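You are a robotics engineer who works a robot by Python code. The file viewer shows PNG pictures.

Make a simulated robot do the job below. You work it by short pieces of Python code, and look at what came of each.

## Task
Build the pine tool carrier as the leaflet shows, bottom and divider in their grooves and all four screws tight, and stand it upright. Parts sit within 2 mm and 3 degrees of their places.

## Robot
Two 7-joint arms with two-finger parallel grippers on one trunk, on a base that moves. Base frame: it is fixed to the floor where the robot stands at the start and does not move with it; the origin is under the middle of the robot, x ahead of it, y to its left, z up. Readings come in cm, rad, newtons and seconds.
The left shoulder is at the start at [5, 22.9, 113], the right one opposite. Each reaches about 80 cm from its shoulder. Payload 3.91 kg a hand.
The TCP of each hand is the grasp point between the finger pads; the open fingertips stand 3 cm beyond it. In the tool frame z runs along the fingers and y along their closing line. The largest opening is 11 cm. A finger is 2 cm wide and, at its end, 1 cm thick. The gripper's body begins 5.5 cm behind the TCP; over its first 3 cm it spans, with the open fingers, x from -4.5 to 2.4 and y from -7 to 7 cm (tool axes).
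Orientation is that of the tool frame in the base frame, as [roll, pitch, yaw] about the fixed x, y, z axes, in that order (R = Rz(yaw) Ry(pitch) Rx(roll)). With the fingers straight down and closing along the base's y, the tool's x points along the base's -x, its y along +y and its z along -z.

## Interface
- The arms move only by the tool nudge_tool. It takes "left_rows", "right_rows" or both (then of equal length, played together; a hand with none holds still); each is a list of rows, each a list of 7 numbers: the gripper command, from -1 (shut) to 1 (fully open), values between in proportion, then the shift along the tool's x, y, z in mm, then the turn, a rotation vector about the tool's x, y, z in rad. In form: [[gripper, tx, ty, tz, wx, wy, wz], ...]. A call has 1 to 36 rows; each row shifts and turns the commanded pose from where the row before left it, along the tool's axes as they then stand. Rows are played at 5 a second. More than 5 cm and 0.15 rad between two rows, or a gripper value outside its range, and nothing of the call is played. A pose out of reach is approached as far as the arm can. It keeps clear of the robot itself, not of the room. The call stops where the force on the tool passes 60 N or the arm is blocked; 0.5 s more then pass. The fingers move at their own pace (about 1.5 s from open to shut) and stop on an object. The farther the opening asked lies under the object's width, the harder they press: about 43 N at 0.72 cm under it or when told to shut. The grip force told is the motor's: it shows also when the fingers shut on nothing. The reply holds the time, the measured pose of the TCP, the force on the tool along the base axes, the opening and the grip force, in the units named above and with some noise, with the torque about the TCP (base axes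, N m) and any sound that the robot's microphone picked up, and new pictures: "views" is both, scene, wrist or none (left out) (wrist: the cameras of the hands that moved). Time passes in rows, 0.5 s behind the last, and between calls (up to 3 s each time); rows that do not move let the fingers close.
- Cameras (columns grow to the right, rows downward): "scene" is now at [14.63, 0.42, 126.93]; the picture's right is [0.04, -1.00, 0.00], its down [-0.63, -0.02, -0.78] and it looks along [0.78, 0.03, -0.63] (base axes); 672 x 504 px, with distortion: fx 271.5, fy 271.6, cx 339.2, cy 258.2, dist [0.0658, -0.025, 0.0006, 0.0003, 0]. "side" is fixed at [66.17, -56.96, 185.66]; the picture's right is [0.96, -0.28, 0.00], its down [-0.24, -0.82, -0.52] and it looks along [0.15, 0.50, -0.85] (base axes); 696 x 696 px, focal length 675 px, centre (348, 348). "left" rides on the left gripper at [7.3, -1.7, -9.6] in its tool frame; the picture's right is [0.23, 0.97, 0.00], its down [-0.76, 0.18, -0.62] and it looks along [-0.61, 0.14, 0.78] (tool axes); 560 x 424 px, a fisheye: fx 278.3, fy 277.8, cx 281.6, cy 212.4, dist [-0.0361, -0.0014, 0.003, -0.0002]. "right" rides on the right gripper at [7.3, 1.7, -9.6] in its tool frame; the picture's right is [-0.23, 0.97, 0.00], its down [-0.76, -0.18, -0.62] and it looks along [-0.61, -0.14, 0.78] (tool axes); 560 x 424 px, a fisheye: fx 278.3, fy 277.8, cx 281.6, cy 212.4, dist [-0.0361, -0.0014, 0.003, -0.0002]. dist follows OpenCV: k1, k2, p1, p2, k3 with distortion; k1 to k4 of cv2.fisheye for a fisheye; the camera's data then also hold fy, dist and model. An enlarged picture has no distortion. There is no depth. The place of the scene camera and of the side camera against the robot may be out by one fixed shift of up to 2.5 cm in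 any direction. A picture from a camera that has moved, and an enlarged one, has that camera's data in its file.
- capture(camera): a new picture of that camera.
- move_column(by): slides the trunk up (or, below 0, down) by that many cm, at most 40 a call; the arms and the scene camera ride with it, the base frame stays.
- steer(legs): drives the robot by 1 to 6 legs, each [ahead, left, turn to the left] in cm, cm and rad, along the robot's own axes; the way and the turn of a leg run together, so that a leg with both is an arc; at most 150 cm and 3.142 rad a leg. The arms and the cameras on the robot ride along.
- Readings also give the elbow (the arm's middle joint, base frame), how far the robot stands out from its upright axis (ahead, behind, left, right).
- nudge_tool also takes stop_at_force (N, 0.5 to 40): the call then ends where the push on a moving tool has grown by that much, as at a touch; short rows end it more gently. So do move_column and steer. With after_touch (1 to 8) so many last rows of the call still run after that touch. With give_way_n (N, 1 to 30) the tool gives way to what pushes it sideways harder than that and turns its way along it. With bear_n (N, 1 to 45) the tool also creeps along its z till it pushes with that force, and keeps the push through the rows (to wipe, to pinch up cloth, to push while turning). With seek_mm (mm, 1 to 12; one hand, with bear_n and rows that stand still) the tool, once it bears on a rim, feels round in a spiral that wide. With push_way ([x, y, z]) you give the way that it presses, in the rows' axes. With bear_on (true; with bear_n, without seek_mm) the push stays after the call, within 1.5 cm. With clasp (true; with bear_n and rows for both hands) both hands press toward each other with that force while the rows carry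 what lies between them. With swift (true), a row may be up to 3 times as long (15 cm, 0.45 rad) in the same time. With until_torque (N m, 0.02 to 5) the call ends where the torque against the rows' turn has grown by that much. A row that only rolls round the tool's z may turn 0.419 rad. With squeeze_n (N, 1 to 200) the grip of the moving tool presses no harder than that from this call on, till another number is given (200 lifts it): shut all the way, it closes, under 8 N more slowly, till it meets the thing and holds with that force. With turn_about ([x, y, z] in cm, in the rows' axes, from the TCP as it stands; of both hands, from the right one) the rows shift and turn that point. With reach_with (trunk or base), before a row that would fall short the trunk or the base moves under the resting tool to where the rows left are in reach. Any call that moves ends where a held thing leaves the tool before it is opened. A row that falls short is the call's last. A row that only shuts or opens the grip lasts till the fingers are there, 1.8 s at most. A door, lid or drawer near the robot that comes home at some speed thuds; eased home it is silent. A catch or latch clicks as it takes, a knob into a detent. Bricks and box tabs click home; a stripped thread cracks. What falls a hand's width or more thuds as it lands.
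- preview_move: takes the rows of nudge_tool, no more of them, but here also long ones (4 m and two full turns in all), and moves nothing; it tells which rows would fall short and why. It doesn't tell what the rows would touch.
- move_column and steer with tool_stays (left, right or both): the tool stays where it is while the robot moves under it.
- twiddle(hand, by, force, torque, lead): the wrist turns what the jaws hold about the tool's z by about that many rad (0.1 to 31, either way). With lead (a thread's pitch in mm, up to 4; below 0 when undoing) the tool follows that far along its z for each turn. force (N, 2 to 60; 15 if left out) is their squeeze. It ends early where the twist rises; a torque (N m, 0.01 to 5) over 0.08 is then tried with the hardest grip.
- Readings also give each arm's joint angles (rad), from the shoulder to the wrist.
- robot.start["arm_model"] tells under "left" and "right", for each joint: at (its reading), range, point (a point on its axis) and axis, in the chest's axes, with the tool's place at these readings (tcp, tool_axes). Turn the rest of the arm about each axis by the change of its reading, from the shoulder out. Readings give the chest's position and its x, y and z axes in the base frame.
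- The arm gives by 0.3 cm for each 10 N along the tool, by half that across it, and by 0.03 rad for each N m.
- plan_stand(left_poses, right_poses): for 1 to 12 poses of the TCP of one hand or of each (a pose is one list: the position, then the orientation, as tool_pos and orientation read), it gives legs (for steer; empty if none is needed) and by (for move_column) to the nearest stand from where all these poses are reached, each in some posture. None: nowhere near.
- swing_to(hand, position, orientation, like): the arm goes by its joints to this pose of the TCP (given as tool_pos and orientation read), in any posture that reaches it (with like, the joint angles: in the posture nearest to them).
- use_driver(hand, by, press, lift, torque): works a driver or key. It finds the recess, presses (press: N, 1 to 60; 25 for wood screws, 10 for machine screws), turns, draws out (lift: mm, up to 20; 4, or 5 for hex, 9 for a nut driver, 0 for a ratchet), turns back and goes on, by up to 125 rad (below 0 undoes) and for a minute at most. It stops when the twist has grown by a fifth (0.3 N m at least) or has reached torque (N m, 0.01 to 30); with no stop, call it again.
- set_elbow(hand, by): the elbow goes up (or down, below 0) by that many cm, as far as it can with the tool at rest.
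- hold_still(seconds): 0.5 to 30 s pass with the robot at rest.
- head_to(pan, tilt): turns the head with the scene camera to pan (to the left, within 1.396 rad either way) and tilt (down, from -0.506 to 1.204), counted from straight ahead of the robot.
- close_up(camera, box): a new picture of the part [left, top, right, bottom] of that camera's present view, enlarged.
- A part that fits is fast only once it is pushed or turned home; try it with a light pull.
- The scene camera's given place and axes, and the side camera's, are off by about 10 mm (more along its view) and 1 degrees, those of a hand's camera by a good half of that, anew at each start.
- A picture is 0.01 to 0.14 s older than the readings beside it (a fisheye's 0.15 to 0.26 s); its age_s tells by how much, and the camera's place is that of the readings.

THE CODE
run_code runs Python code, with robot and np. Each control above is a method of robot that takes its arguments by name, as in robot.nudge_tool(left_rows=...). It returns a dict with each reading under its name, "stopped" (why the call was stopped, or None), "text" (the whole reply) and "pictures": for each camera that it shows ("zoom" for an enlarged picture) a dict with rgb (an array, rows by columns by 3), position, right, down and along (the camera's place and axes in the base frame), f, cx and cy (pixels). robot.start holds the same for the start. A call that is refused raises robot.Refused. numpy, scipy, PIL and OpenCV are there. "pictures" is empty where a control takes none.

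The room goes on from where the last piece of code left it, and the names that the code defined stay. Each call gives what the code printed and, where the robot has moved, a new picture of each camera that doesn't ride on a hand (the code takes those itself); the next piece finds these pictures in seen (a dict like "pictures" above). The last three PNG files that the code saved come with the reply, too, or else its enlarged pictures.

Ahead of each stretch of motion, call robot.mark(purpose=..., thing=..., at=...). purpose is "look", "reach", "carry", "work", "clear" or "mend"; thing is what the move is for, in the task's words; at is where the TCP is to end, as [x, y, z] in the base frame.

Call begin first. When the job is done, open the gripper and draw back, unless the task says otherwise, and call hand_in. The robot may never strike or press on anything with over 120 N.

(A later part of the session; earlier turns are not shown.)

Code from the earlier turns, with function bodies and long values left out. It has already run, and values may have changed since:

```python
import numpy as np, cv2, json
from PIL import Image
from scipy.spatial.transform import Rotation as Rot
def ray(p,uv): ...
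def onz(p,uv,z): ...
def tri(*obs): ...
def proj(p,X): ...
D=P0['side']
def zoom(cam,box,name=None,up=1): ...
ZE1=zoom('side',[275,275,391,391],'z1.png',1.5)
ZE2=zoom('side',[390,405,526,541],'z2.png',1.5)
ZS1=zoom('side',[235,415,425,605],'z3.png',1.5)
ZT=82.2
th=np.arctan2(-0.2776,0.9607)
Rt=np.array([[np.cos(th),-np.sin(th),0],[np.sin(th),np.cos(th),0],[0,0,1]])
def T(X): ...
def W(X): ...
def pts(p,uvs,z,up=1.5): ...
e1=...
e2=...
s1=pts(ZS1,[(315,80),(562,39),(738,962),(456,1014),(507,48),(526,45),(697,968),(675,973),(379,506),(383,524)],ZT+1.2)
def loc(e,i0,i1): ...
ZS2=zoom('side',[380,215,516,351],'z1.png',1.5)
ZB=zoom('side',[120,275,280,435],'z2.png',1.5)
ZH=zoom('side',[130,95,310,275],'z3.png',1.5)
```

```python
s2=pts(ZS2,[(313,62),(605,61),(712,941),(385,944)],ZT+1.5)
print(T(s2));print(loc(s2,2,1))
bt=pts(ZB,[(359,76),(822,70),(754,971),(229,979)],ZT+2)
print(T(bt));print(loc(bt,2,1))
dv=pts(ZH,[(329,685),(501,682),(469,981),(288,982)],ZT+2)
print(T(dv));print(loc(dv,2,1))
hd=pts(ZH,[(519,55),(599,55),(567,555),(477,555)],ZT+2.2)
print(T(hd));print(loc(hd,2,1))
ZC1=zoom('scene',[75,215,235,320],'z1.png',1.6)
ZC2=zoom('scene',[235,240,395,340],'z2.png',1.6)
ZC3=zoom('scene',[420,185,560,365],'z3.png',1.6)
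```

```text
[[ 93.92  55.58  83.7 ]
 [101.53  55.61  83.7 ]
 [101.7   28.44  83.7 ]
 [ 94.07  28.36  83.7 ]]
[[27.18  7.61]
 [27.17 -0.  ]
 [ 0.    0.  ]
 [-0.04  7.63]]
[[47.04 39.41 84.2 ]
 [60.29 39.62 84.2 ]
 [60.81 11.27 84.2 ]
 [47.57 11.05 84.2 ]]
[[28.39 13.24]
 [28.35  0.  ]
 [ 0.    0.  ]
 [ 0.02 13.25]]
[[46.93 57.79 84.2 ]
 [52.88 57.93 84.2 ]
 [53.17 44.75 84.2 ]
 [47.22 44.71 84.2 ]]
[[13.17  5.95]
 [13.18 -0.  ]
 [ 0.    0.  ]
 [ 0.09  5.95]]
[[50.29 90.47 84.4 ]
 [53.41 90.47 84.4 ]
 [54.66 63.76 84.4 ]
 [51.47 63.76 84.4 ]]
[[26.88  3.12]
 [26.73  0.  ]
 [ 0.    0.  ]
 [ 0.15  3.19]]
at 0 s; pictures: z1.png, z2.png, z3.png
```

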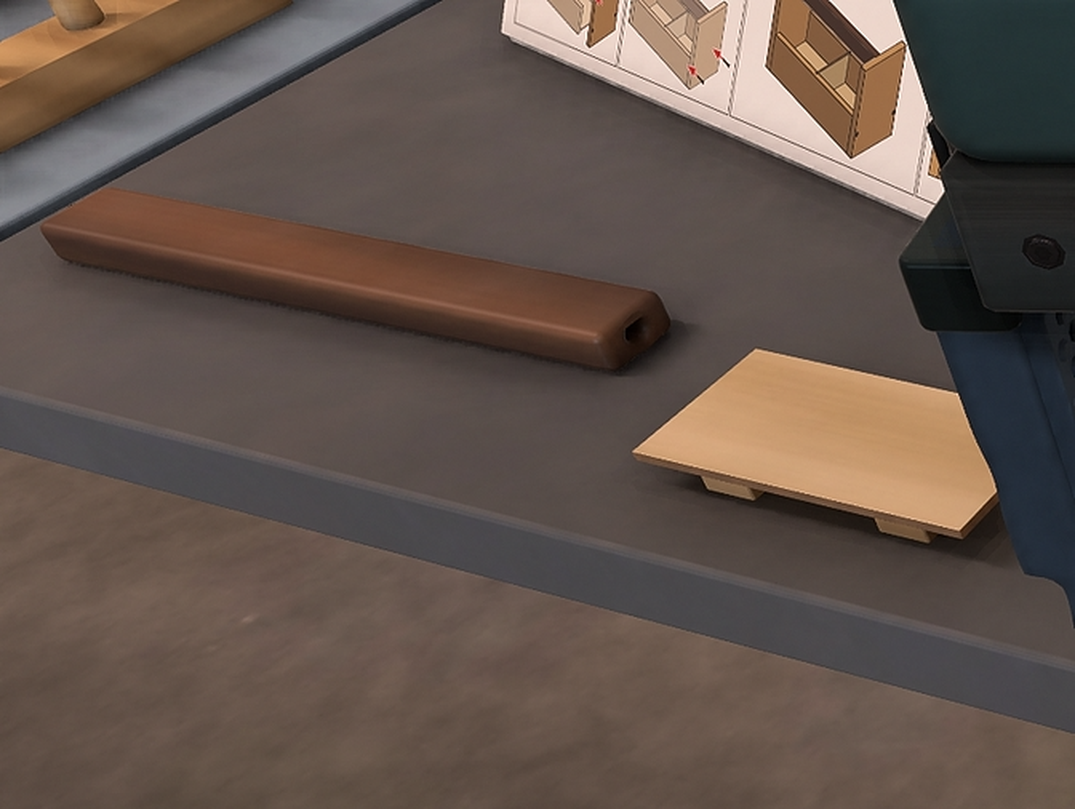

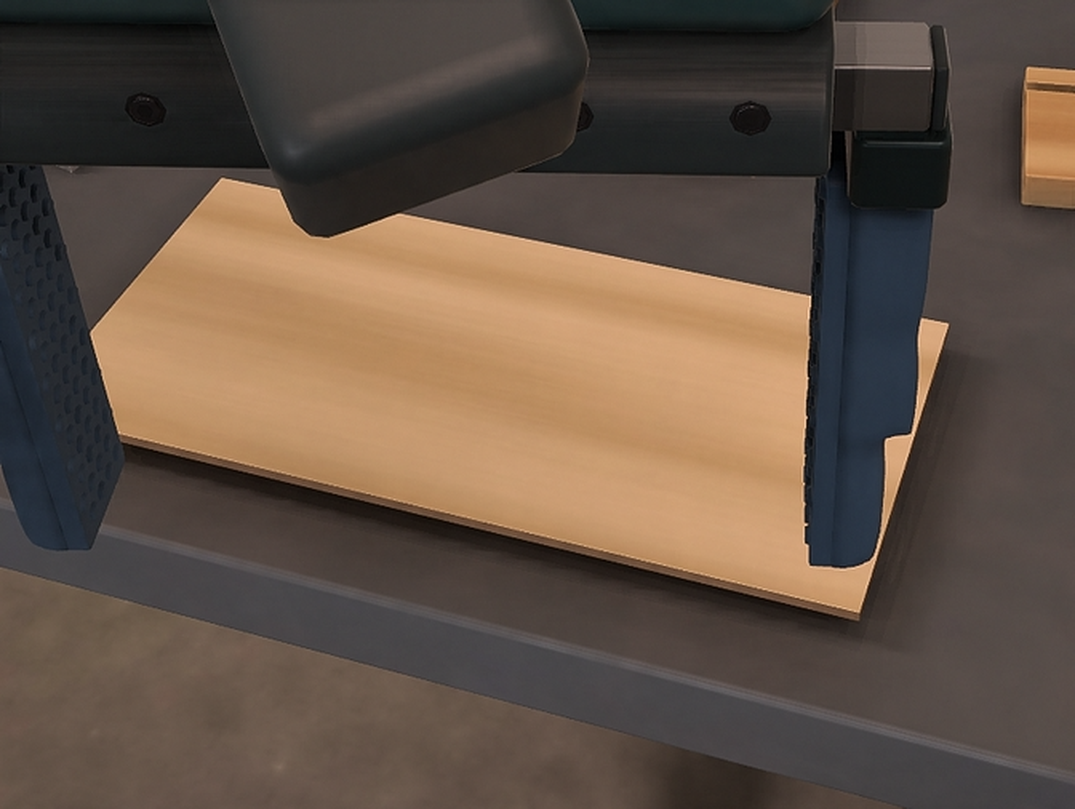

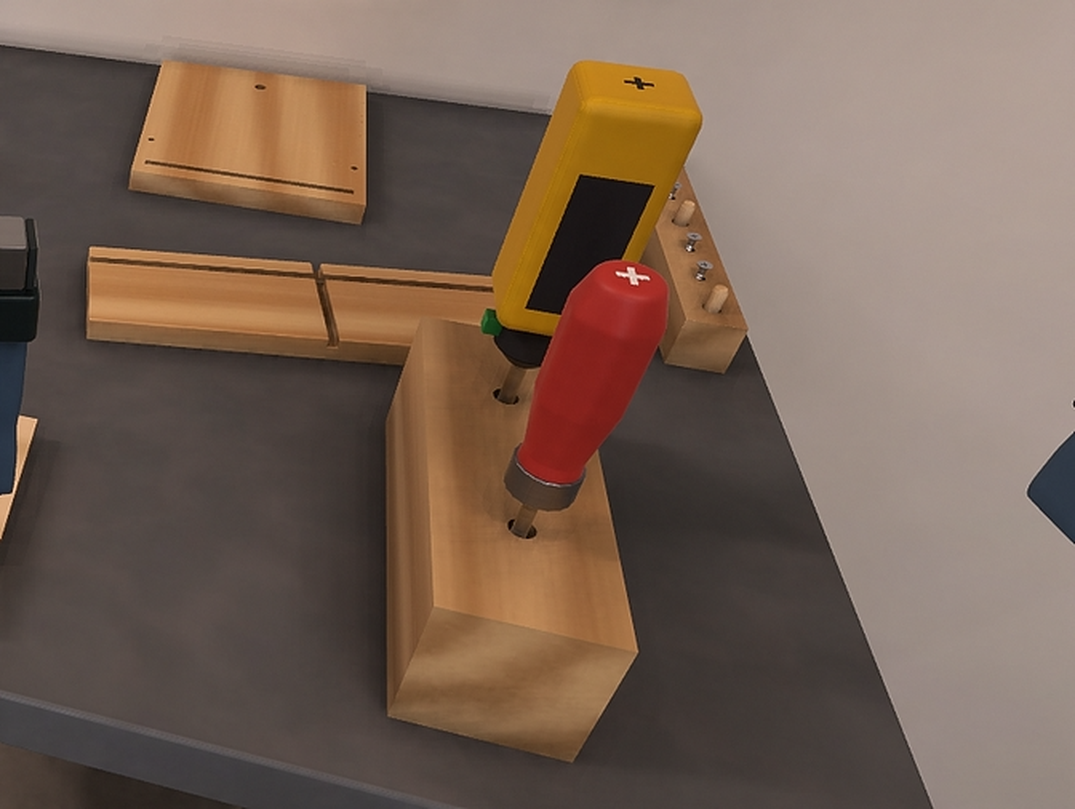

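```python
def px(uv,up): return ((uv[0]+.5)/up-.5,(uv[1]+.5)/up-.5)
ZD=zoom('side',[120,470,290,600])
ZR=zoom('side',[330,610,480,675])
def tt(*o):
    X,r=tri(*o); return T(X),r
for n,a,b in [('yellow top',(639,83),(384,233)),('red top',(633,276),(111,254)),('block near right top',(638,652),(42,484)),('block near left top',(434,606),(72,280)),('block near right bot',(572,762),(97,531)),('block far left top',(421,320),(617,275)),('red hole',(522,529),(211,382))]:
    print(n,tt((ZC3,px(a,1.6)),(ZD,b)))
for n,a,b in [('dowel1 top',(720,290),(142,663)),('screw1',(705,265),(297,661)),('screw2',(694,237),(452,658)),('dowel2',(688,205),(606,656)),('rack near right top',(748,329),(66,762)),('rack near left top',(671,320),(63,596)),('rack near right bot',(727,373),(66,781))]:
    print(n,tt((ZC3,px(a,1.6)),(ZR,px(b,1.5))))
for n,a,b in [('e2 bl',(129,188),(57,171)),('e2 br',(364,207),(99,865)),('e2 br bot',(361,223),(95,888)),('e2 dowel',(260,87),(803,493))]:
    print(n,tt((ZC3,px(a,1.6)),(ZE2,px(b,1.5))))
for n,a,b in [('div fl',(633,452),(329,685)),('div bl',(756,349),(501,682)),('div fr',(962,532),(288,982))]:
    print(n,tt((ZC1,px(a,1.6)),(ZH,px(b,1.5))))
for n,a,b in [('bot fr',(861,613),(229,979)),('bot br',(949,323),(754,971)),('bot bl',(222,178),(822,70))]:
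    print(n,tt((ZC2,px(a,1.6)),(ZB,px(b,1.5))))
for n,uv in [('stand fr',(251,260)),('stand br',(347,277)),('stand bl',(389,130)),('table fr',(105,679)),('table br',(555,670)),('table fl',(195,98)),('table bl',(461,96))]:
    print(n,T(onz(D,uv,ZT)))
a=zoom('scene',[465,235,520,290],'z1.png',1.5)
a=zoom('side',[0,400,200,696],'z2.png',1.3)
a=zoom('side',[230,20,420,290],'z3.png',1.3)
```

```text
yellow top (array([ 62.92,  -9.82, 105.11]), [0.11, 0.11])
red top (array([ 54.  ,  -9.49, 102.23]), [0.07, 0.07])
block near right top (array([ 49.05, -13.41,  89.62]), [0.08, 0.08])
block near left top (array([48.93, -6.39, 89.66]), [0.09, 0.09])
block near right bot (array([ 49.05, -13.44,  82.57]), [0.16, 0.16])
block far left top (array([68.04, -6.24, 89.15]), [0.29, 0.29])
red hole (array([54.29, -9.92, 89.5 ]), [0.08, 0.08])
dowel1 top (array([ 79.59, -22.53,  86.54]), [0.25, 0.25])
screw1 (array([ 82.63, -22.46,  86.13]), [0.27, 0.27])
screw2 (array([ 85.67, -22.41,  86.06]), [0.29, 0.29])
dowel2 (array([ 88.66, -22.43,  86.44]), [0.3, 0.3])
rack near right top (array([ 78.11, -24.12,  85.32]), [0.22, 0.22])
rack near left top (array([ 78.15, -20.79,  84.9 ]), [0.05, 0.05])
rack near right bot (array([ 78.04, -24.18,  82.33]), [0.31, 0.31])
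e2 bl (array([87.48, 10.69, 82.24]), [0.8, 0.8])
e2 br (array([87.71, -4.59, 83.34]), [0.38, 0.38])
e2 br bot (array([87.7 , -4.69, 82.13]), [0.39, 0.39])
e2 dowel (array([102.72,   3.16,  83.28]), [0.52, 0.52])
div fl (array([47.12, 57.13, 84.04]), [0.6, 0.6])
div bl (array([53.02, 57.35, 83.9 ]), [0.63, 0.63])
div fr (array([47.32, 44.14, 84.07]), [0.53, 0.53])
bot fr (array([47.54, 10.76, 84.25]), [0.25, 0.25])
bot br (array([60.72, 11.03, 84.  ]), [0.31, 0.31])
bot bl (array([60.3 , 39.18, 83.9 ]), [0.54, 0.54])
stand fr [60.41 47.36 82.2 ]
stand br [79.18 43.19 82.2 ]
stand bl [88.57 84.57 82.2 ]
table fr [ 45.78 -26.53  82.2 ]
table br [108.18 -25.4   82.2 ]
table fl [43.74 95.47 82.2 ]
table bl [105.74  96.18  82.2 ]
at 0 s; pictures: z1.png, z2.png, z3.png
```

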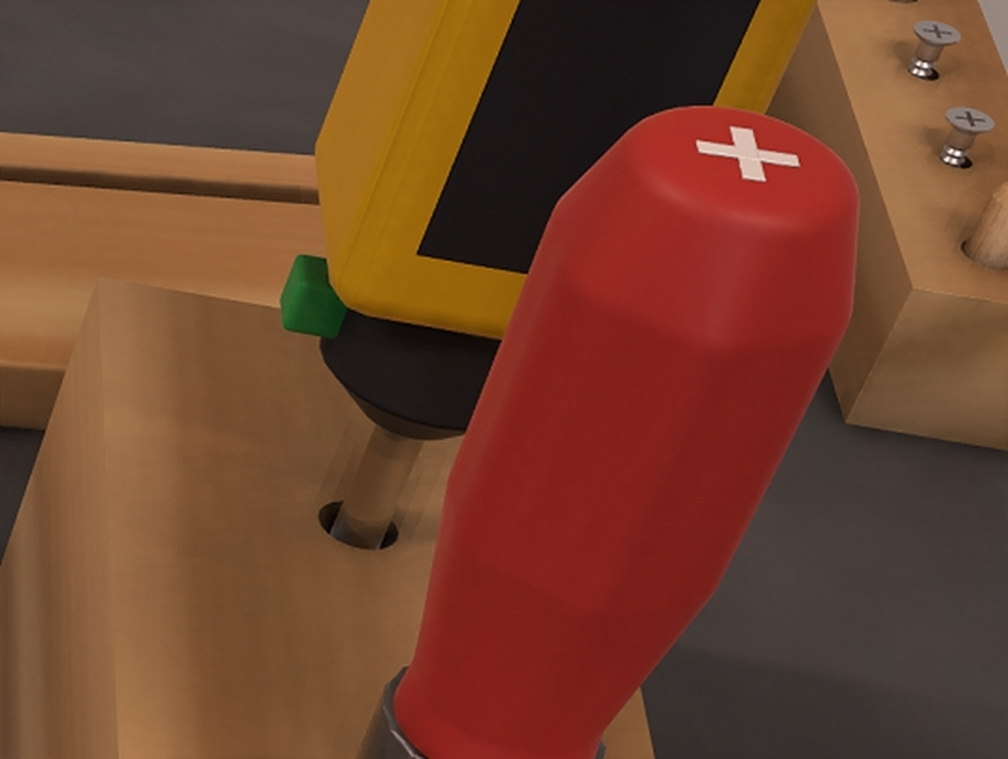

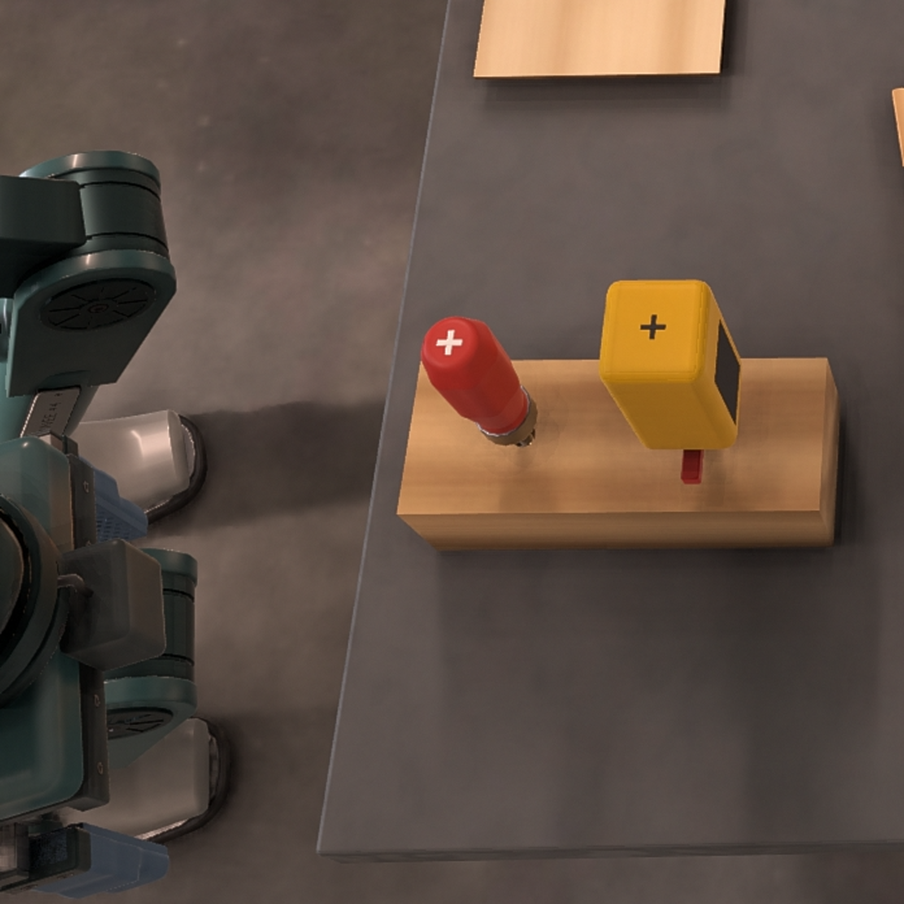

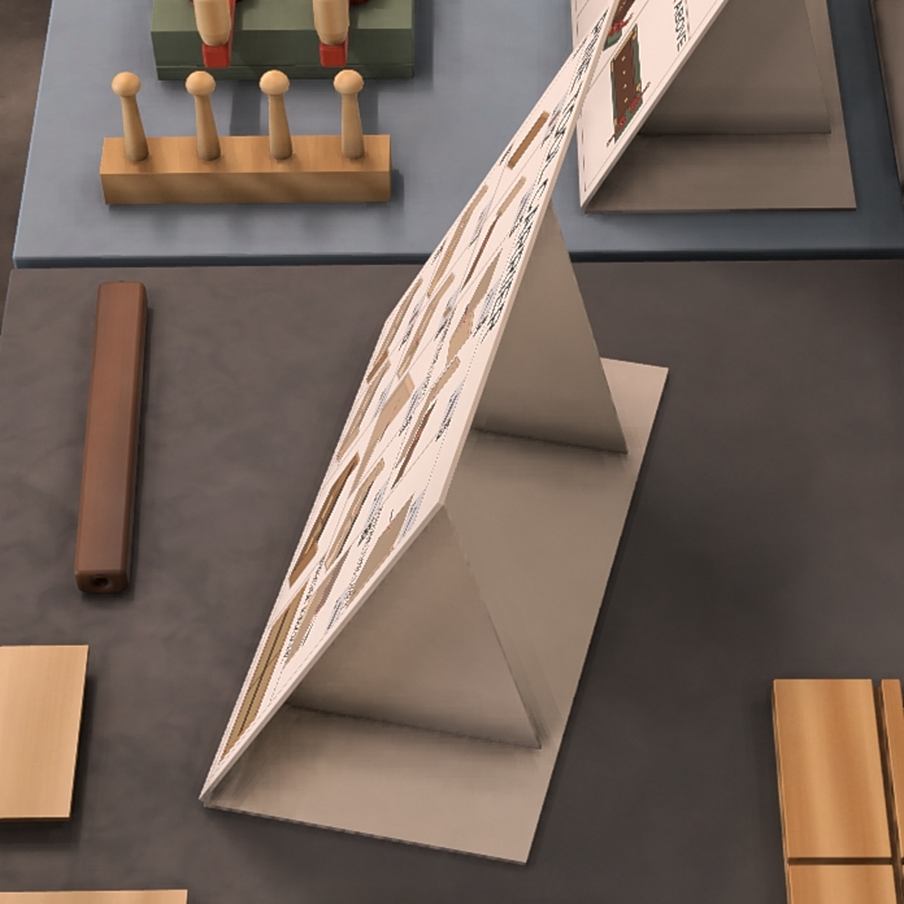

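```python
AM=robot.start['arm_model']
def rv(w): return Rot.from_rotvec(np.array(w,float)).as_matrix()
def lg(R): return Rot.from_matrix(R).as_rotvec()
def rpy2R(o): return Rot.from_euler('xyz',o).as_matrix()
def R2rpy(R):
    import warnings
    with warnings.catch_warnings():
        warnings.simplefilter('ignore')
        return Rot.from_matrix(R).as_euler('xyz')
def rod(a,t):
    K=np.array([[0,-a[2],a[1]],[a[2],0,-a[0]],[-a[1],a[0],0]])
    return np.eye(3)+np.sin(t)*K+(1-np.cos(t))*K@K
MD={}
for h in ['left','right']:
    m=AM[h];ax=np.array(m['axis'],float);ax/=np.linalg.norm(ax,axis=1)[:,None]
    MD[h]=dict(at=np.array(m['at']),ax=ax,pt=np.array(m['point'],float),tcp=np.array(m['tcp']),R=Rot.from_matrix(np.array(m['tool_axes']).T).as_matrix(),rng=np.array(m['range']))
def fk(h,q):
    m=MD[h];R=np.eye(3);t=np.zeros(3);A=[];P=[]
    for i in range(7):
        A.append(R@m['ax'][i]);P.append(R@m['pt'][i]+t)
        Ri=rod(m['ax'][i],q[i]-m['at'][i]);t=t+R@(m['pt'][i]-Ri@m['pt'][i]);R=R@Ri
    return R@m['tcp']+t,R@m['R'],np.array(A),np.array(P)
for h in MD:
    p,R,A,P=fk(h,np.zeros(7));print(h,p,R,A,P,sep='\n')
def Rax(z,y=None,x=None):
    z=np.array(z,float);z/=np.linalg.norm(z)
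    if y is not None:
        y=np.array(y,float);y=y-z*(y@z);y/=np.linalg.norm(y);x=np.cross(y,z)
    else:
        x=np.array(x,float);x=x-z*(x@z);x/=np.linalg.norm(x);y=np.cross(z,x)
    return np.stack([x,y,z],1)
def poseW(pT,RT): return list(W(pT))+list(R2rpy(Rt@RT))
for nm,kw in [('L side2 down',dict(left_poses=[poseW([97.8,33,85.3],Rax([0,0,-1],y=[-1,0,0]))])),
              ('L side2 down b',dict(left_poses=[poseW([97.8,33,85.3],Rax([0,0,-1],y=[1,0,0]))])),
              ('R side2 down',dict(right_poses=[poseW([97.8,33,85.3],Rax([0,0,-1],y=[1,0,0]))])),
              ('R screw',dict(right_poses=[poseW([94.6,-22.4,104],Rax([0,0,-1],y=[1,0,0]))])),
              ('R side1',dict(right_poses=[poseW([76,0,85.3],Rax([0,0,-1],y=[1,0,0]))])),]:
    r=robot.plan_stand(**kw);print(nm,{k:v for k,v in r.items() if k!='pictures'})
```

```text
left
[  5.01  22.9  -80.  ]
[[-1.  0.  0.]
 [ 0.  1. -0.]
 [-0. -0. -1.]]
[[ 0. -1.  0.]
 [ 1.  0.  0.]
 [ 0. -0.  1.]
 [-0. -1. -0.]
 [-0. -0.  1.]
 [-0. -1. -0.]
 [-0.  0.  1.]]
[[  5.    16.46   0.  ]
 [  5.    22.9    0.  ]
 [  5.    22.9   -9.3 ]
 [  7.01  22.9  -31.  ]
 [  5.01  22.91 -40.59]
 [  5.    22.91 -61.  ]
 [  5.    22.91 -66.5 ]]
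right
[  4.99 -22.91 -80.  ]
[[-1. -0.  0.]
 [-0.  1. -0.]
 [-0. -0. -1.]]
[[ 0. -1.  0.]
 [-1.  0. -0.]
 [ 0. -0. -1.]
 [ 0. -1.  0.]
 [ 0. -0. -1.]
 [-0. -1.  0.]
 [ 0. -0. -1.]]
[[  5.   -16.46   0.  ]
 [  5.   -22.9    0.  ]
 [  5.   -22.9   -9.3 ]
 [  7.   -22.9  -31.  ]
 [  5.   -22.9  -40.61]
 [  5.   -22.9  -61.  ]
 [  4.99 -22.9  -66.5 ]]
L side2 down {'stopped': None, 'text': 'legs: [[30.0, 15.0, 0.0], [0.0, 0.0, -1.571]]\nby: -10.0', 'legs': [[30.0, 15.0, 0.0], [0.0, 0.0, -1.571]], 'by': -10.0}
L side2 down b {'stopped': None, 'text': 'legs: [[30.0, 15.0, 0.0], [0.0, 0.0, -1.571]]\nby: -10.0', 'legs': [[30.0, 15.0, 0.0], [0.0, 0.0, -1.571]], 'by': -10.0}
R side2 down {'stopped': None, 'text': 'legs: [[37.5, 30.0, 0.0], [0.0, 0.0, 1.047]]\nby: -20.0', 'legs': [[37.5, 30.0, 0.0], [0.0, 0.0, 1.047]], 'by': -20.0}
R screw {'stopped': None, 'text': 'legs: [[22.5, -15.0, 0.0], [0.0, 0.0, 1.047]]\nby: 0.0', 'legs': [[22.5, -15.0, 0.0], [0.0, 0.0, 1.047]], 'by': 0.0}
R side1 {'stopped': None, 'text': 'legs: [[22.5, 0.0, 0.0]]\nby: 0.0', 'legs': [[22.5, 0.0, 0.0]], 'by': 0.0}
at 0 s; pictures: scene, side
```

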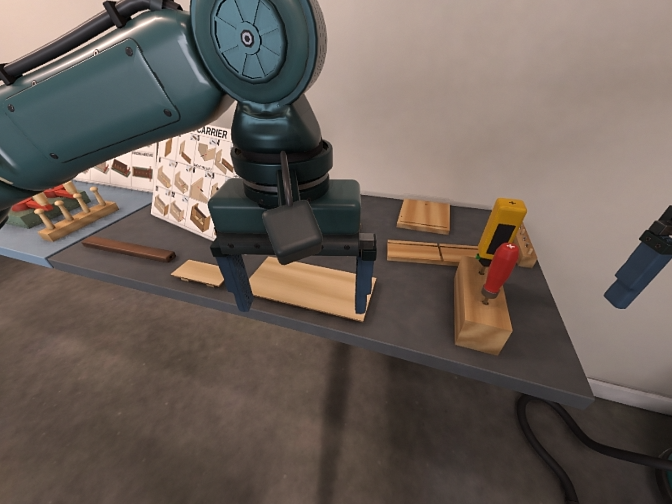

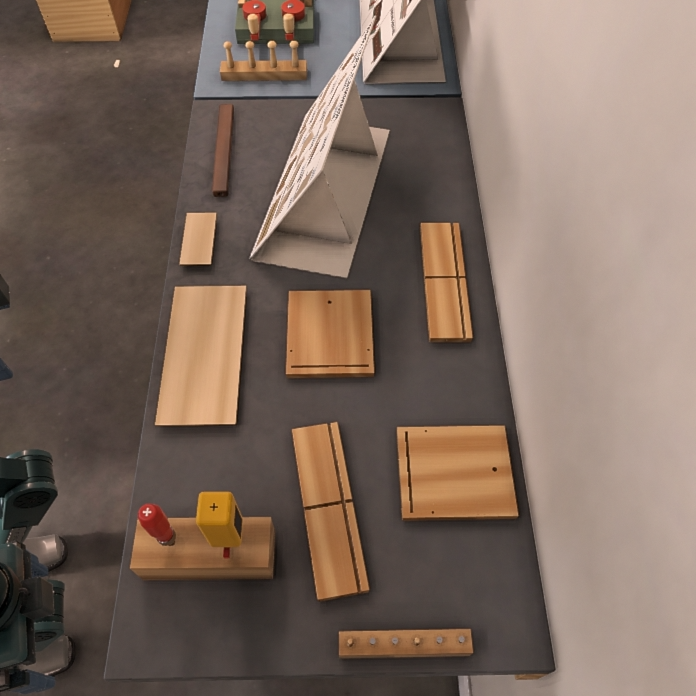

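```python
def stand(**kw):
    r=robot.plan_stand(**kw)
    if r.get('legs') is None: return None
    x=np.array([0,0.]);a=0
    for l in r['legs']:
        x=x+np.array([[np.cos(a),-np.sin(a)],[np.sin(a),np.cos(a)]])@np.array(l[:2]);a+=l[2]
    return T([x[0],x[1],0])[:2],round(np.degrees(a-th),1),r['by']
Dn=Rax([0,0,-1],y=[0,1,0])
for u in [75,80,83,86,89,92,95,98]:
    print(u,stand(left_poses=[poseW([u,35,86],Dn)],right_poses=[poseW([u,-10,86],Dn)]))
for u in [95,98,101,104,107]:
    print(u,stand(right_poses=[poseW([u,15,86],Dn)]),stand(left_poses=[poseW([u,15,86],Dn)]))
```

```text
75 (array([28.82,  8.33]), np.float64(16.1), 0.0)
80 (array([28.82,  8.33]), np.float64(1.1), 0.0)
83 (array([30.9 ,  1.12]), np.float64(1.1), -10.0)
86 (array([31.86, 24.82]), np.float64(1.1), -10.0)
89 (array([31.86, 24.82]), np.float64(1.1), -10.0)
92 (array([31.86, 24.82]), np.float64(1.1), -10.0)
95 None
98 None
95 (array([24.66, 22.74]), np.float64(76.1), 0.0) (array([24.66, 22.74]), np.float64(-73.9), 0.0)
98 (array([28.82,  8.33]), np.float64(76.1), -20.0) (array([28.82,  8.33]), np.float64(-73.9), -20.0)
101 (array([28.82,  8.33]), np.float64(76.1), -20.0) (array([28.82,  8.33]), np.float64(-73.9), -20.0)
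104 (array([28.82,  8.33]), np.float64(76.1), -20.0) (array([28.82,  8.33]), np.float64(-73.9), -20.0)
107 (array([28.82,  8.33]), np.float64(76.1), -20.0) (array([28.82,  8.33]), np.float64(-73.9), -20.0)
at 0 s; pictures: scene, side
```

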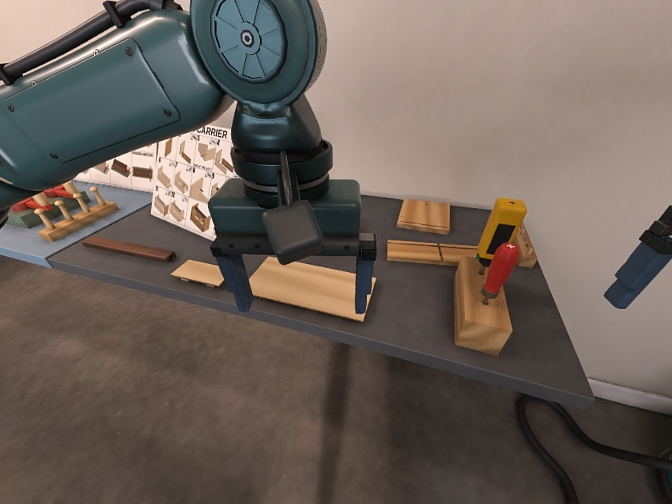

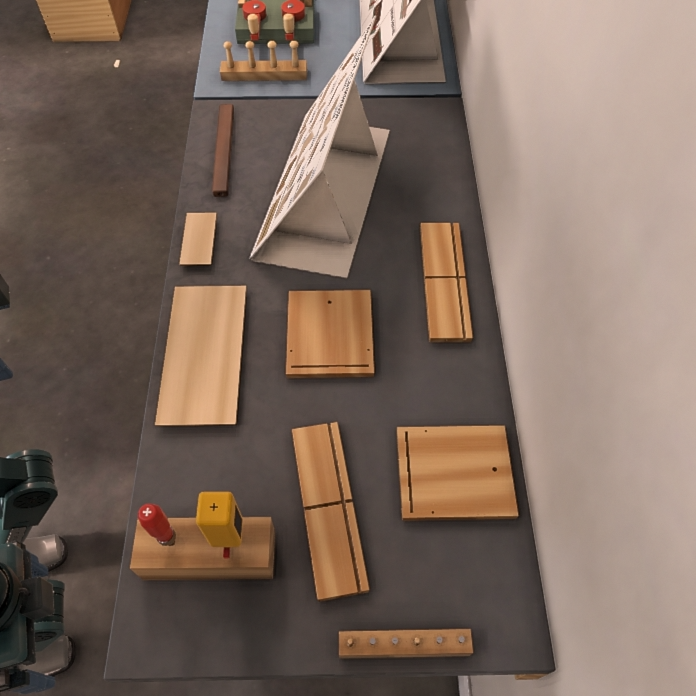

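```python
SG={'left':1,'right':-1}
RNG=MD['left']['rng']
R0=np.diag([-1.,1,-1])
def Ry(t): return np.array([[np.cos(t),0,np.sin(t)],[0,1,0],[-np.sin(t),0,np.cos(t)]])
def Rz(t): return np.array([[np.cos(t),-np.sin(t),0],[np.sin(t),np.cos(t),0],[0,0,1]])
def Rx(t): return np.array([[1,0,0],[0,np.cos(t),-np.sin(t)],[0,np.sin(t),np.cos(t)]])
def wrap(a): return (a+np.pi)%(2*np.pi)-np.pi
PS=np.radians(np.arange(-180,180,5.))
def ik_all(h,p,R):
    # p,R in chest frame -> q[npsi,2,7], margin[npsi,2], elbow[npsi,3]; psi=0 elbow down, + outward
    s=SG[h];Sh=np.array([5,22.9*s,0.]);w=p-19*R[:,2]-Sh;d=np.linalg.norm(w)
    l1=np.hypot(31,2);l2=np.hypot(30,2)
    c=(d*d-l1*l1-l2*l2)/(2*l1*l2)
    if abs(c)>1: return None
    q4=np.arccos(c)+np.arctan(2/31)+np.arctan(2/30)
    e0=np.array([2,0,-31.]);w0=e0+Ry(-q4)@np.array([-2,0,-30.])
    a0=w0/d;b0=e0-a0*(e0@a0);b0/=np.linalg.norm(b0);F0=np.stack([a0,b0,np.cross(a0,b0)],1)
    a=w/d;ref=np.array([-0.5,0,-1.]);b=ref-a*(ref@a);b/=np.linalg.norm(b);o=np.cross(a,b)*s
    B=np.cos(PS)[:,None]*b+np.sin(PS)[:,None]*o
    F=np.stack([np.tile(a,(len(PS),1)),B,np.cross(a,B)],2);R3=F@F0.T
    el=Sh+R3@e0
    # R3=Ry(-q1)Rx(s q2)Rz(s q3)
    bq=np.arcsin(np.clip(-R3[:,1,2],-1,1));aq=np.arctan2(R3[:,0,2],R3[:,2,2]);cq=np.arctan2(R3[:,1,0],R3[:,1,1])
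    sh1=np.stack([-aq,s*bq,s*cq],1);sh2=np.stack([wrap(-aq+np.pi),wrap(np.pi-s*bq),wrap(s*cq+np.pi)],1)
    mg=lambda q,i: np.minimum(q-RNG[i,0],RNG[i,1]-q).min(-1)
    m1,m2=mg(sh1,slice(0,3)),mg(sh2,slice(0,3));sh=np.where((m1>=m2)[:,None],sh1,sh2)
    M=np.transpose(R3@Ry(-q4),(0,2,1))@(R@R0.T) # Rz(s q5)Ry(-q6)Rz(s q7)
    be=np.arccos(np.clip(M[:,2,2],-1,1));al=np.arctan2(M[:,1,2],M[:,0,2]);ga=np.arctan2(M[:,2,1],-M[:,2,0])
    wa=np.stack([s*al,-be,s*ga],1);wb=np.stack([wrap(s*al+np.pi),be,wrap(s*ga+np.pi)],1)
    q=np.stack([np.concatenate([sh,np.full((len(PS),1),q4),x],1) for x in (wa,wb)],1)
    return q,mg(q,slice(0,7)),el
def toC(st,pT,RT):
    u,v,hd,z=st;Rh=Rz(np.radians(hd));return Rh.T@(np.array(pT,float)-np.array([u,v,z])),Rh.T@RT
def fromC(st,p):
    u,v,hd,z=st;return (Rz(np.radians(hd))@np.array(p).T).T+np.array([u,v,z])
def show(h,st,pT,RT,name='',mm=0.1):
    r=ik_all(h,*toC(st,pT,RT))
    if r is None: print(name,'OUT OF REACH');return
    q,m,el=r;out=[]
    for b in (0,1):
        ok=m[:,b]>mm
        if ok.any():
            idx=np.where(ok)[0];segs=np.split(idx,np.where(np.diff(idx)>1)[0]+1)
            for sg in segs:
                i=sg[np.argmax(m[sg,b])]
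                out.append(f"  b{b} psi[{np.degrees(PS[sg[0]]):.0f},{np.degrees(PS[sg[-1]]):.0f}] best{np.degrees(PS[i]):.0f} m{m[i,b]:.2f} q{q[i,b]} el{np.round(fromC(st,el[i]))}")
    print(name,'NONE' if not out else '');[print(o) for o in out]
# check with the start state
st0=(0.03,0.14,16.1,113.02)
for h in SG:
    p=T(robot.start[h+'_tool_pos']);R=Rt.T@rpy2R(robot.start[h+'_orientation'])
    q,m,el=ik_all(h,*toC(st0,p,R));d=np.abs(q-np.array(robot.start[h+'_joint angles'])).max(-1);i,b=np.unravel_index(d.argmin(),d.shape)
    print(h,np.degrees(PS[i]),b,q[i,b],d.min());show(h,st0,p,R,h)
def down(yaw): # fingers down, camera side (tool x) pointing at table-angle yaw (deg)
    a=np.radians(yaw);return Rax([0,0,-1],x=[np.cos(a),np.sin(a),0])
stA=(24,10,0,113)
for yaw in (100,-80): show('right',stA,[75.5,2,85.5],down(yaw),f'R side1 cam{yaw}')
for yaw in (180,0):
  for st in [(10,25,-30,110),(15,25,-45,110)]:
    show('left',st,[70.5,-4.3,86.8],down(yaw),f'L hold cam{yaw} {st}')
for st in [(10,25,-30,110),(15,25,-45,110),(10,30,-45,110)]:
  for v in (-4.3,9.4):
    show('right',st,[34,v,86.8],Rax([1,0,0],x=[0,0,1]),f'R drive {st} {v}')
```

```text
left 100.0 0 [ 1.68  0.45 -1.24  1.99  1.82 -1.87  1.6 ] 0.0044304402447099545
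left 
  b0 psi[100,175] best130 m0.52 q[ 2.16  0.48 -1.76  1.99  2.09 -1.46  1.43] el[ 18.  42. 129.]
  b1 psi[-180,-180] best-180 m0.10 q[ 2.8   0.1  -2.46  1.99 -0.35  0.97 -2.31] el[  9.  29. 142.]
  b1 psi[100,175] best130 m0.52 q[ 2.16  0.48 -1.76  1.99 -1.05  1.46 -1.71] el[ 18.  42. 129.]
right 100.0 1 [-0.32  2.09  0.46  2.01 -1.08  1.45 -2.54] 0.007919606488901554
right 
  b0 psi[70,125] best95 m0.49 q[-0.4   2.03  0.58  2.01  2.01 -1.52  0.64] el[ 26. -45. 126.]
  b1 psi[70,125] best95 m0.49 q[-0.4   2.03  0.58  2.01 -1.13  1.52 -2.5 ] el[ 26. -45. 126.]
R side1 cam100 
  b0 psi[55,145] best115 m0.58 q[ 1.62  0.33 -1.92  1.38  1.68 -1.25  2.42] el[ 59. -21. 114.]
  b1 psi[55,145] best110 m0.70 q[ 1.56  0.35 -1.84  1.38 -1.53  1.31 -0.72] el[ 59. -22. 112.]
R side1 cam-80 
  b0 psi[55,145] best110 m0.70 q[ 1.56  0.35 -1.84  1.38  1.62 -1.31 -0.72] el[ 59. -22. 112.]
  b1 psi[55,145] best115 m0.58 q[ 1.62  0.33 -1.92  1.38 -1.46  1.25  2.42] el[ 59. -21. 114.]
L hold cam180 (10, 25, -30, 110) OUT OF REACH
L hold cam180 (15, 25, -45, 110) 
  b0 psi[40,140] best110 m0.65 q[ 1.66  0.39 -1.91  1.01  1.81 -1.35  1.37] el[ 63.  24. 112.]
  b1 psi[40,140] best110 m0.65 q[ 1.66  0.39 -1.91  1.01 -1.34  1.35 -1.78] el[ 63.  24. 112.]
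L hold cam0 (10, 25, -30, 110) OUT OF REACH
L hold cam0 (15, 25, -45, 110) 
  b0 psi[40,140] best110 m0.65 q[ 1.66  0.39 -1.91  1.01  1.81 -1.35 -1.78] el[ 63.  24. 112.]
  b1 psi[40,140] best110 m0.65 q[ 1.66  0.39 -1.91  1.01 -1.34  1.35  1.37] el[ 63.  24. 112.]
R drive (10, 25, -30, 110) -4.3 
  b0 psi[-15,115] best-15 m0.16 q[-0.59 -0.24  0.11  2.36  1.27 -0.79  1.81] el[-7. 16. 84.]
  b1 psi[-15,30] best-15 m0.16 q[-0.59 -0.24  0.11  2.36 -1.88  0.79 -1.33] el[-7. 16. 84.]
  b1 psi[40,115] best40 m0.16 q[-0.49  0.62 -0.34  2.36  2.41  0.14  1.06] el[-15.  -7.  87.]
R drive (10, 25, -30, 110) 9.4 
  b0 psi[-30,-5] best-25 m0.16 q[-0.89 -0.19 -0.42  2.36  1.21 -0.37  1.5 ] el[-13.  20.  89.]
  b0 psi[5,120] best5 m0.16 q[-0.65  0.23 -0.64  2.36 -0.82 -0.16 -2.55] el[-15.   6.  85.]
  b1 psi[-30,-10] best-25 m0.16 q[-0.89 -0.19 -0.42  2.36 -1.94  0.37 -1.65] el[-13.  20.  89.]
  b1 psi[5,120] best5 m0.16 q[-0.65  0.23 -0.64  2.36  2.32  0.16  0.59] el[-15.   6.  85.]
R drive (15, 25, -45, 110) -4.3 
  b0 psi[-15,40] best-10 m0.20 q[-0.54 -0.15 -0.01  2.32  1.26 -0.9   1.83] el[-4. 18. 83.]
  b0 psi[50,120] best50 m0.20 q[-0.25  0.75 -0.59  2.32 -0.55 -0.1  -2.18] el[-15.  -6.  87.]
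  b1 psi[-15,40] best-10 m0.20 q[-0.54 -0.15 -0.01  2.32 -1.88  0.9  -1.31] el[-4. 18. 83.]
  b1 psi[50,120] best50 m0.20 q[-0.25  0.75 -0.59  2.32  2.59  0.1   0.97] el[-15.  -6.  87.]
R drive (15, 25, -45, 110) 9.4 
  b0 psi[-35,10] best-30 m0.15 q[-0.95 -0.23 -0.41  2.37  1.22 -0.68  1.44] el[-9. 27. 91.]
  b0 psi[20,120] best20 m0.15 q[-0.5   0.43 -0.83  2.37 -0.7  -0.19 -2.56] el[-15.   6.  84.]
  b1 psi[-35,5] best-30 m0.15 q[-0.95 -0.23 -0.41  2.37 -1.93  0.68 -1.71] el[-9. 27. 91.]
  b1 psi[20,120] best20 m0.15 q[-0.5   0.43 -0.83  2.37  2.44  0.19  0.58] el[-15.   6.  84.]
R drive (10, 30, -45, 110) -4.3 
  b0 psi[-15,120] best0 m0.36 q[-0.27 -0.01 -0.07  2.15  1.21 -0.78  2.02] el[-7. 15. 80.]
  b1 psi[-15,45] best0 m0.36 q[-0.27 -0.01 -0.07  2.15 -1.93  0.78 -1.13] el[-7. 15. 80.]
  b1 psi[55,120] best60 m0.36 q[ 0.13  0.81 -0.8   2.15  2.3   0.16  1.48] el[-15.  -8.  88.]
R drive (10, 30, -45, 110) 9.4 
  b0 psi[-20,15] best-10 m0.23 q[-0.6  -0.11 -0.42  2.28  0.98 -0.57  1.9 ] el[-11.  24.  84.]
  b0 psi[30,125] best30 m0.23 q[-0.24  0.41 -0.79  2.28 -0.32 -0.27 -2.73] el[-14.   6.  82.]
  b1 psi[-20,15] best-10 m0.23 q[-0.6  -0.11 -0.42  2.28 -2.16  0.57 -1.25] el[-11.  24.  84.]
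  b1 psi[35,125] best35 m0.23 q[-0.18  0.46 -0.86  2.28  2.6   0.3   0.68] el[-14.   4.  82.]
at 0 s; pictures: none, as the robot has not moved
```

```python
from scipy.spatial.transform import Slerp
from scipy.ndimage import uniform_filter1d
RD=dict(robot.start); LOG=[]
GR={'left':11.0,'right':11.0}
def upd(r,quiet=False):
    global RD
    RD={**RD,**{k:v for k,v in r.items() if k!='pictures'}};LOG.append({k:v for k,v in r.items() if k!='pictures'})
    if not quiet: rep(r)
    return r
def cur(h): return T(RD[h+'_tool_pos']),Rt.T@rpy2R(RD[h+'_orientation'])
def curst():
    c=T(RD['chest position']);ax=np.array(RD['chest axes'])
    return (c[0],c[1],np.degrees(RD['robot x, y, heading'][2]-th),c[2])
KNOWN=('clock','left_','right_','trunk travel','robot x','stands out','chest ','head pan')
def rep(r):
    print('t',r.get('clock'),'stopped:',r.get('stopped'),'| stand',np.round(curst(),1))
    for h in SG:
        p,R=cur(h)
        print(f" {h[0].upper()} p{p} z{np.round(R[:,2],3).tolist()} x{np.round(R[:,0],3).tolist()} w{RD[h+'_width']} g{RD[h+'_gripper_force']} F{T(RD[h+'_force'])} M{T(RD[h+'_wrist_torque'])}\n    q{np.array(RD[h+'_joint angles'])} el{np.round(T(RD[h+'_elbow']))}")
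    for l in r.get('text','').split('\n'):
        if l and not l.startswith(KNOWN): print('  >',l)
def gv(w): return float(np.clip(w/5.5-1,-1,1))
def sample(p0,R0_,wps,v=4.0,w=0.13,blend=0.25,n=None,ease=True):
    Ps=[np.array(p0,float)]+[np.array(a[0],float) for a in wps];Rs=[R0_]+[a[1] for a in wps]
    L=[max(np.linalg.norm(Ps[i+1]-Ps[i])/(wps[i][2] if len(wps[i])>2 else v),np.linalg.norm(lg(Rs[i].T@Rs[i+1]))/w,1e-3) for i in range(len(wps))]
    s=np.concatenate([[0],np.cumsum(L)]);N=600;ss=np.linspace(0,s[-1],N)
    P=np.stack([np.interp(ss,s,np.array(Ps)[:,k]) for k in range(3)],1)
    Q=Slerp(s,Rot.from_matrix(np.array(Rs)))(np.clip(ss,0,s[-1])).as_quat()
    for i in range(1,N):
        if Q[i]@Q[i-1]<0: Q[i]*=-1
    k=int(min(2.5,s[-1]*0.6)/s[-1]*N)|1 if ease else 1
    if k>1:
        P=uniform_filter1d(np.pad(P,((k//2,k//2),(0,0)),'edge'),k,axis=0,mode='nearest');Q=uniform_filter1d(np.pad(Q,((k//2,k//2),(0,0)),'edge'),k,axis=0,mode='nearest')
    tot=s[-1]*len(P)/N;m=max(int(np.ceil(tot)),1)
    if n: m=max(m,n)
    ti=np.linspace(0,len(P)-1,m+1)[1:];ar=np.arange(len(P))
    P=np.stack([np.interp(ti,ar,P[:,k]) for k in range(3)],1);Q=np.stack([np.interp(ti,ar,Q[:,k]) for k in range(4)],1)
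    return list(zip(P,Rot.from_quat(Q).as_matrix()))
def torows(p,R,poses,g):
    rows=[]
    for i,(p1,R1) in enumerate(poses):
        gi=g(i,len(poses)) if callable(g) else g
        rows.append([gv(gi)]+[float(x) for x in R.T@(p1-p)*10]+[float(x) for x in lg(R.T@R1)]);p,R=p1,R1
    return rows
def mkrows(left=None,right=None,gl=None,gr=None,hold=0,**kw):
    W_={'left':left,'right':right};G={'left':gl,'right':gr}
    n=max(len(sample(*cur(h),W_[h],**kw)) for h in SG if W_[h])
    out={};poses={}
    for h in SG:
        if W_[h]:
            kk=dict(kw);kk['n']=n;ps=sample(*cur(h),W_[h],**kk);ps=ps+[ps[-1]]*hold;poses[h]=ps
            out[h+'_rows']=torows(*cur(h),ps,G[h] if G[h] is not None else GR[h])
    return out,poses
def prev(rows):
    r=robot.preview_move(**rows);print('preview:',r['text'][:900]);return r
def play(rows,quiet=False,**opt):
    n=len(next(iter(rows.values())));r=None
    for i in range(0,n,36):
        part={k:v[i:i+36] for k,v in rows.items()}
        r=robot.nudge_tool(**part,**opt)
        for k,v in part.items(): GR[k.split('_')[0]]=(v[-1][0]+1)*5.5
        upd(r,quiet=quiet or (i+36<n and not r.get('stopped')))
        if r.get('stopped'): break
    return r
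def mark(purpose,thing,pT): robot.mark(purpose=purpose,thing=thing,at=[float(x) for x in W(pT)])
pL,RL=cur('left');tgt=W([0,0,0])+T([33,36,108])
rows,poses=mkrows(left=[(tgt,RL)])
prev(rows)
mark('look','leaflet',tgt)
r=play(rows)
a=zoom('scene',[140,115,300,260],'z1.png',1.6)
```

```text
preview: every row is in reach
t 2.5 stopped: None | stand [  0.1   0.1  16.3 113.2]
 L p[ 21.67  43.65 108.04] z[0.001, -0.002, -1.0] x[-0.961, -0.276, 0.0] w10.99 g0.0 F[-0.22  0.04  0.6 ] M[ 0.02  0.02 -0.01]
    q[ 1.73  1.42 -1.25  2.1   1.85 -1.97  0.74] el[ -4.  54. 115.]
 R p[ 45.25 -21.88 106.15] z[-0.0, 0.001, -1.0] x[-0.96, -0.279, -0.0] w10.98 g0.1 F[-0.01  0.41 -0.1 ] M[ 0.02  0.05 -0.01]
    q[-0.32  2.1   0.46  2.01 -1.08  1.44 -2.53] el[ 25. -44. 128.]
  > left joints allow a turn about the tool's z of: [3.665, -2.269]
at 2 s; pictures: scene, side, z1.png
```

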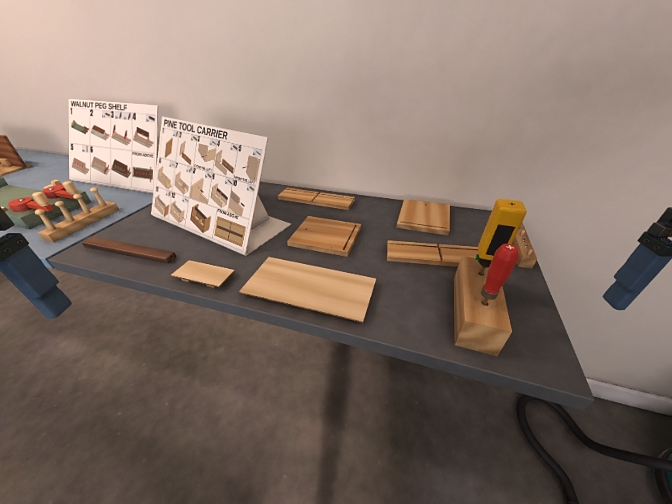

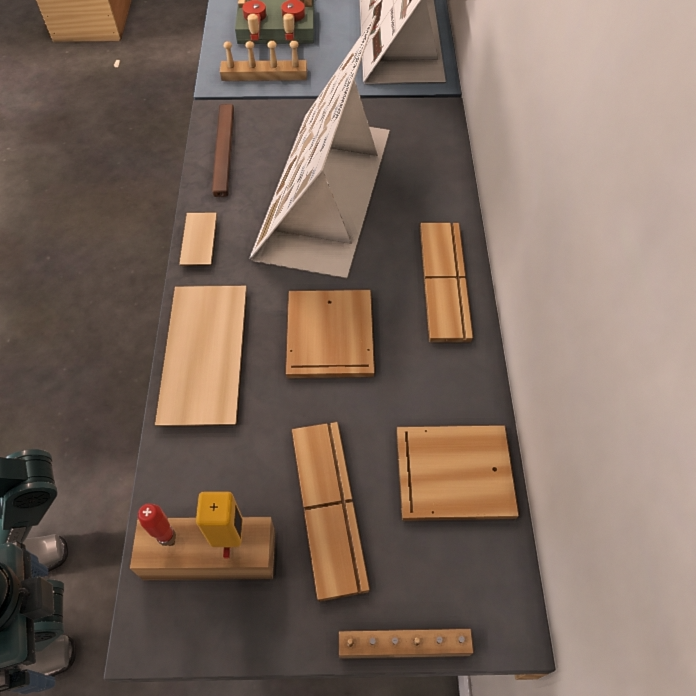

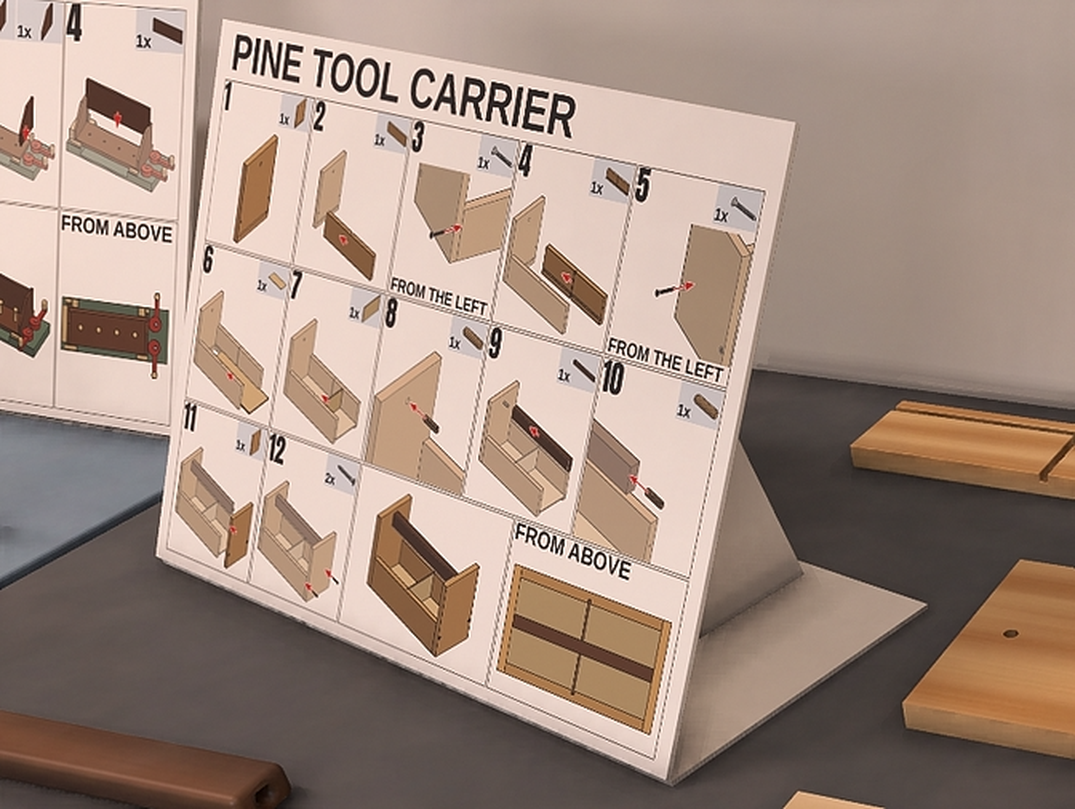

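```python
ZLF=a
print(T(tri((ZLF,px((795,122),1.6)),(D,(326,170)))[0]), T(tri((ZLF,px((668,783),1.6)),(D,(251,260)))[0]))
a=zoom('scene',[210,165,262,215],'z1.png',1.5)
a=zoom('scene',[185,195,255,252],'z2.png',1.5)
a=zoom('scene',[195,135,265,185],'z3.png',1.5)
```

```text
[ 75.98  43.78 108.39] [60.54 46.54 82.39]
at 2 s; pictures: z1.png, z2.png, z3.png
```

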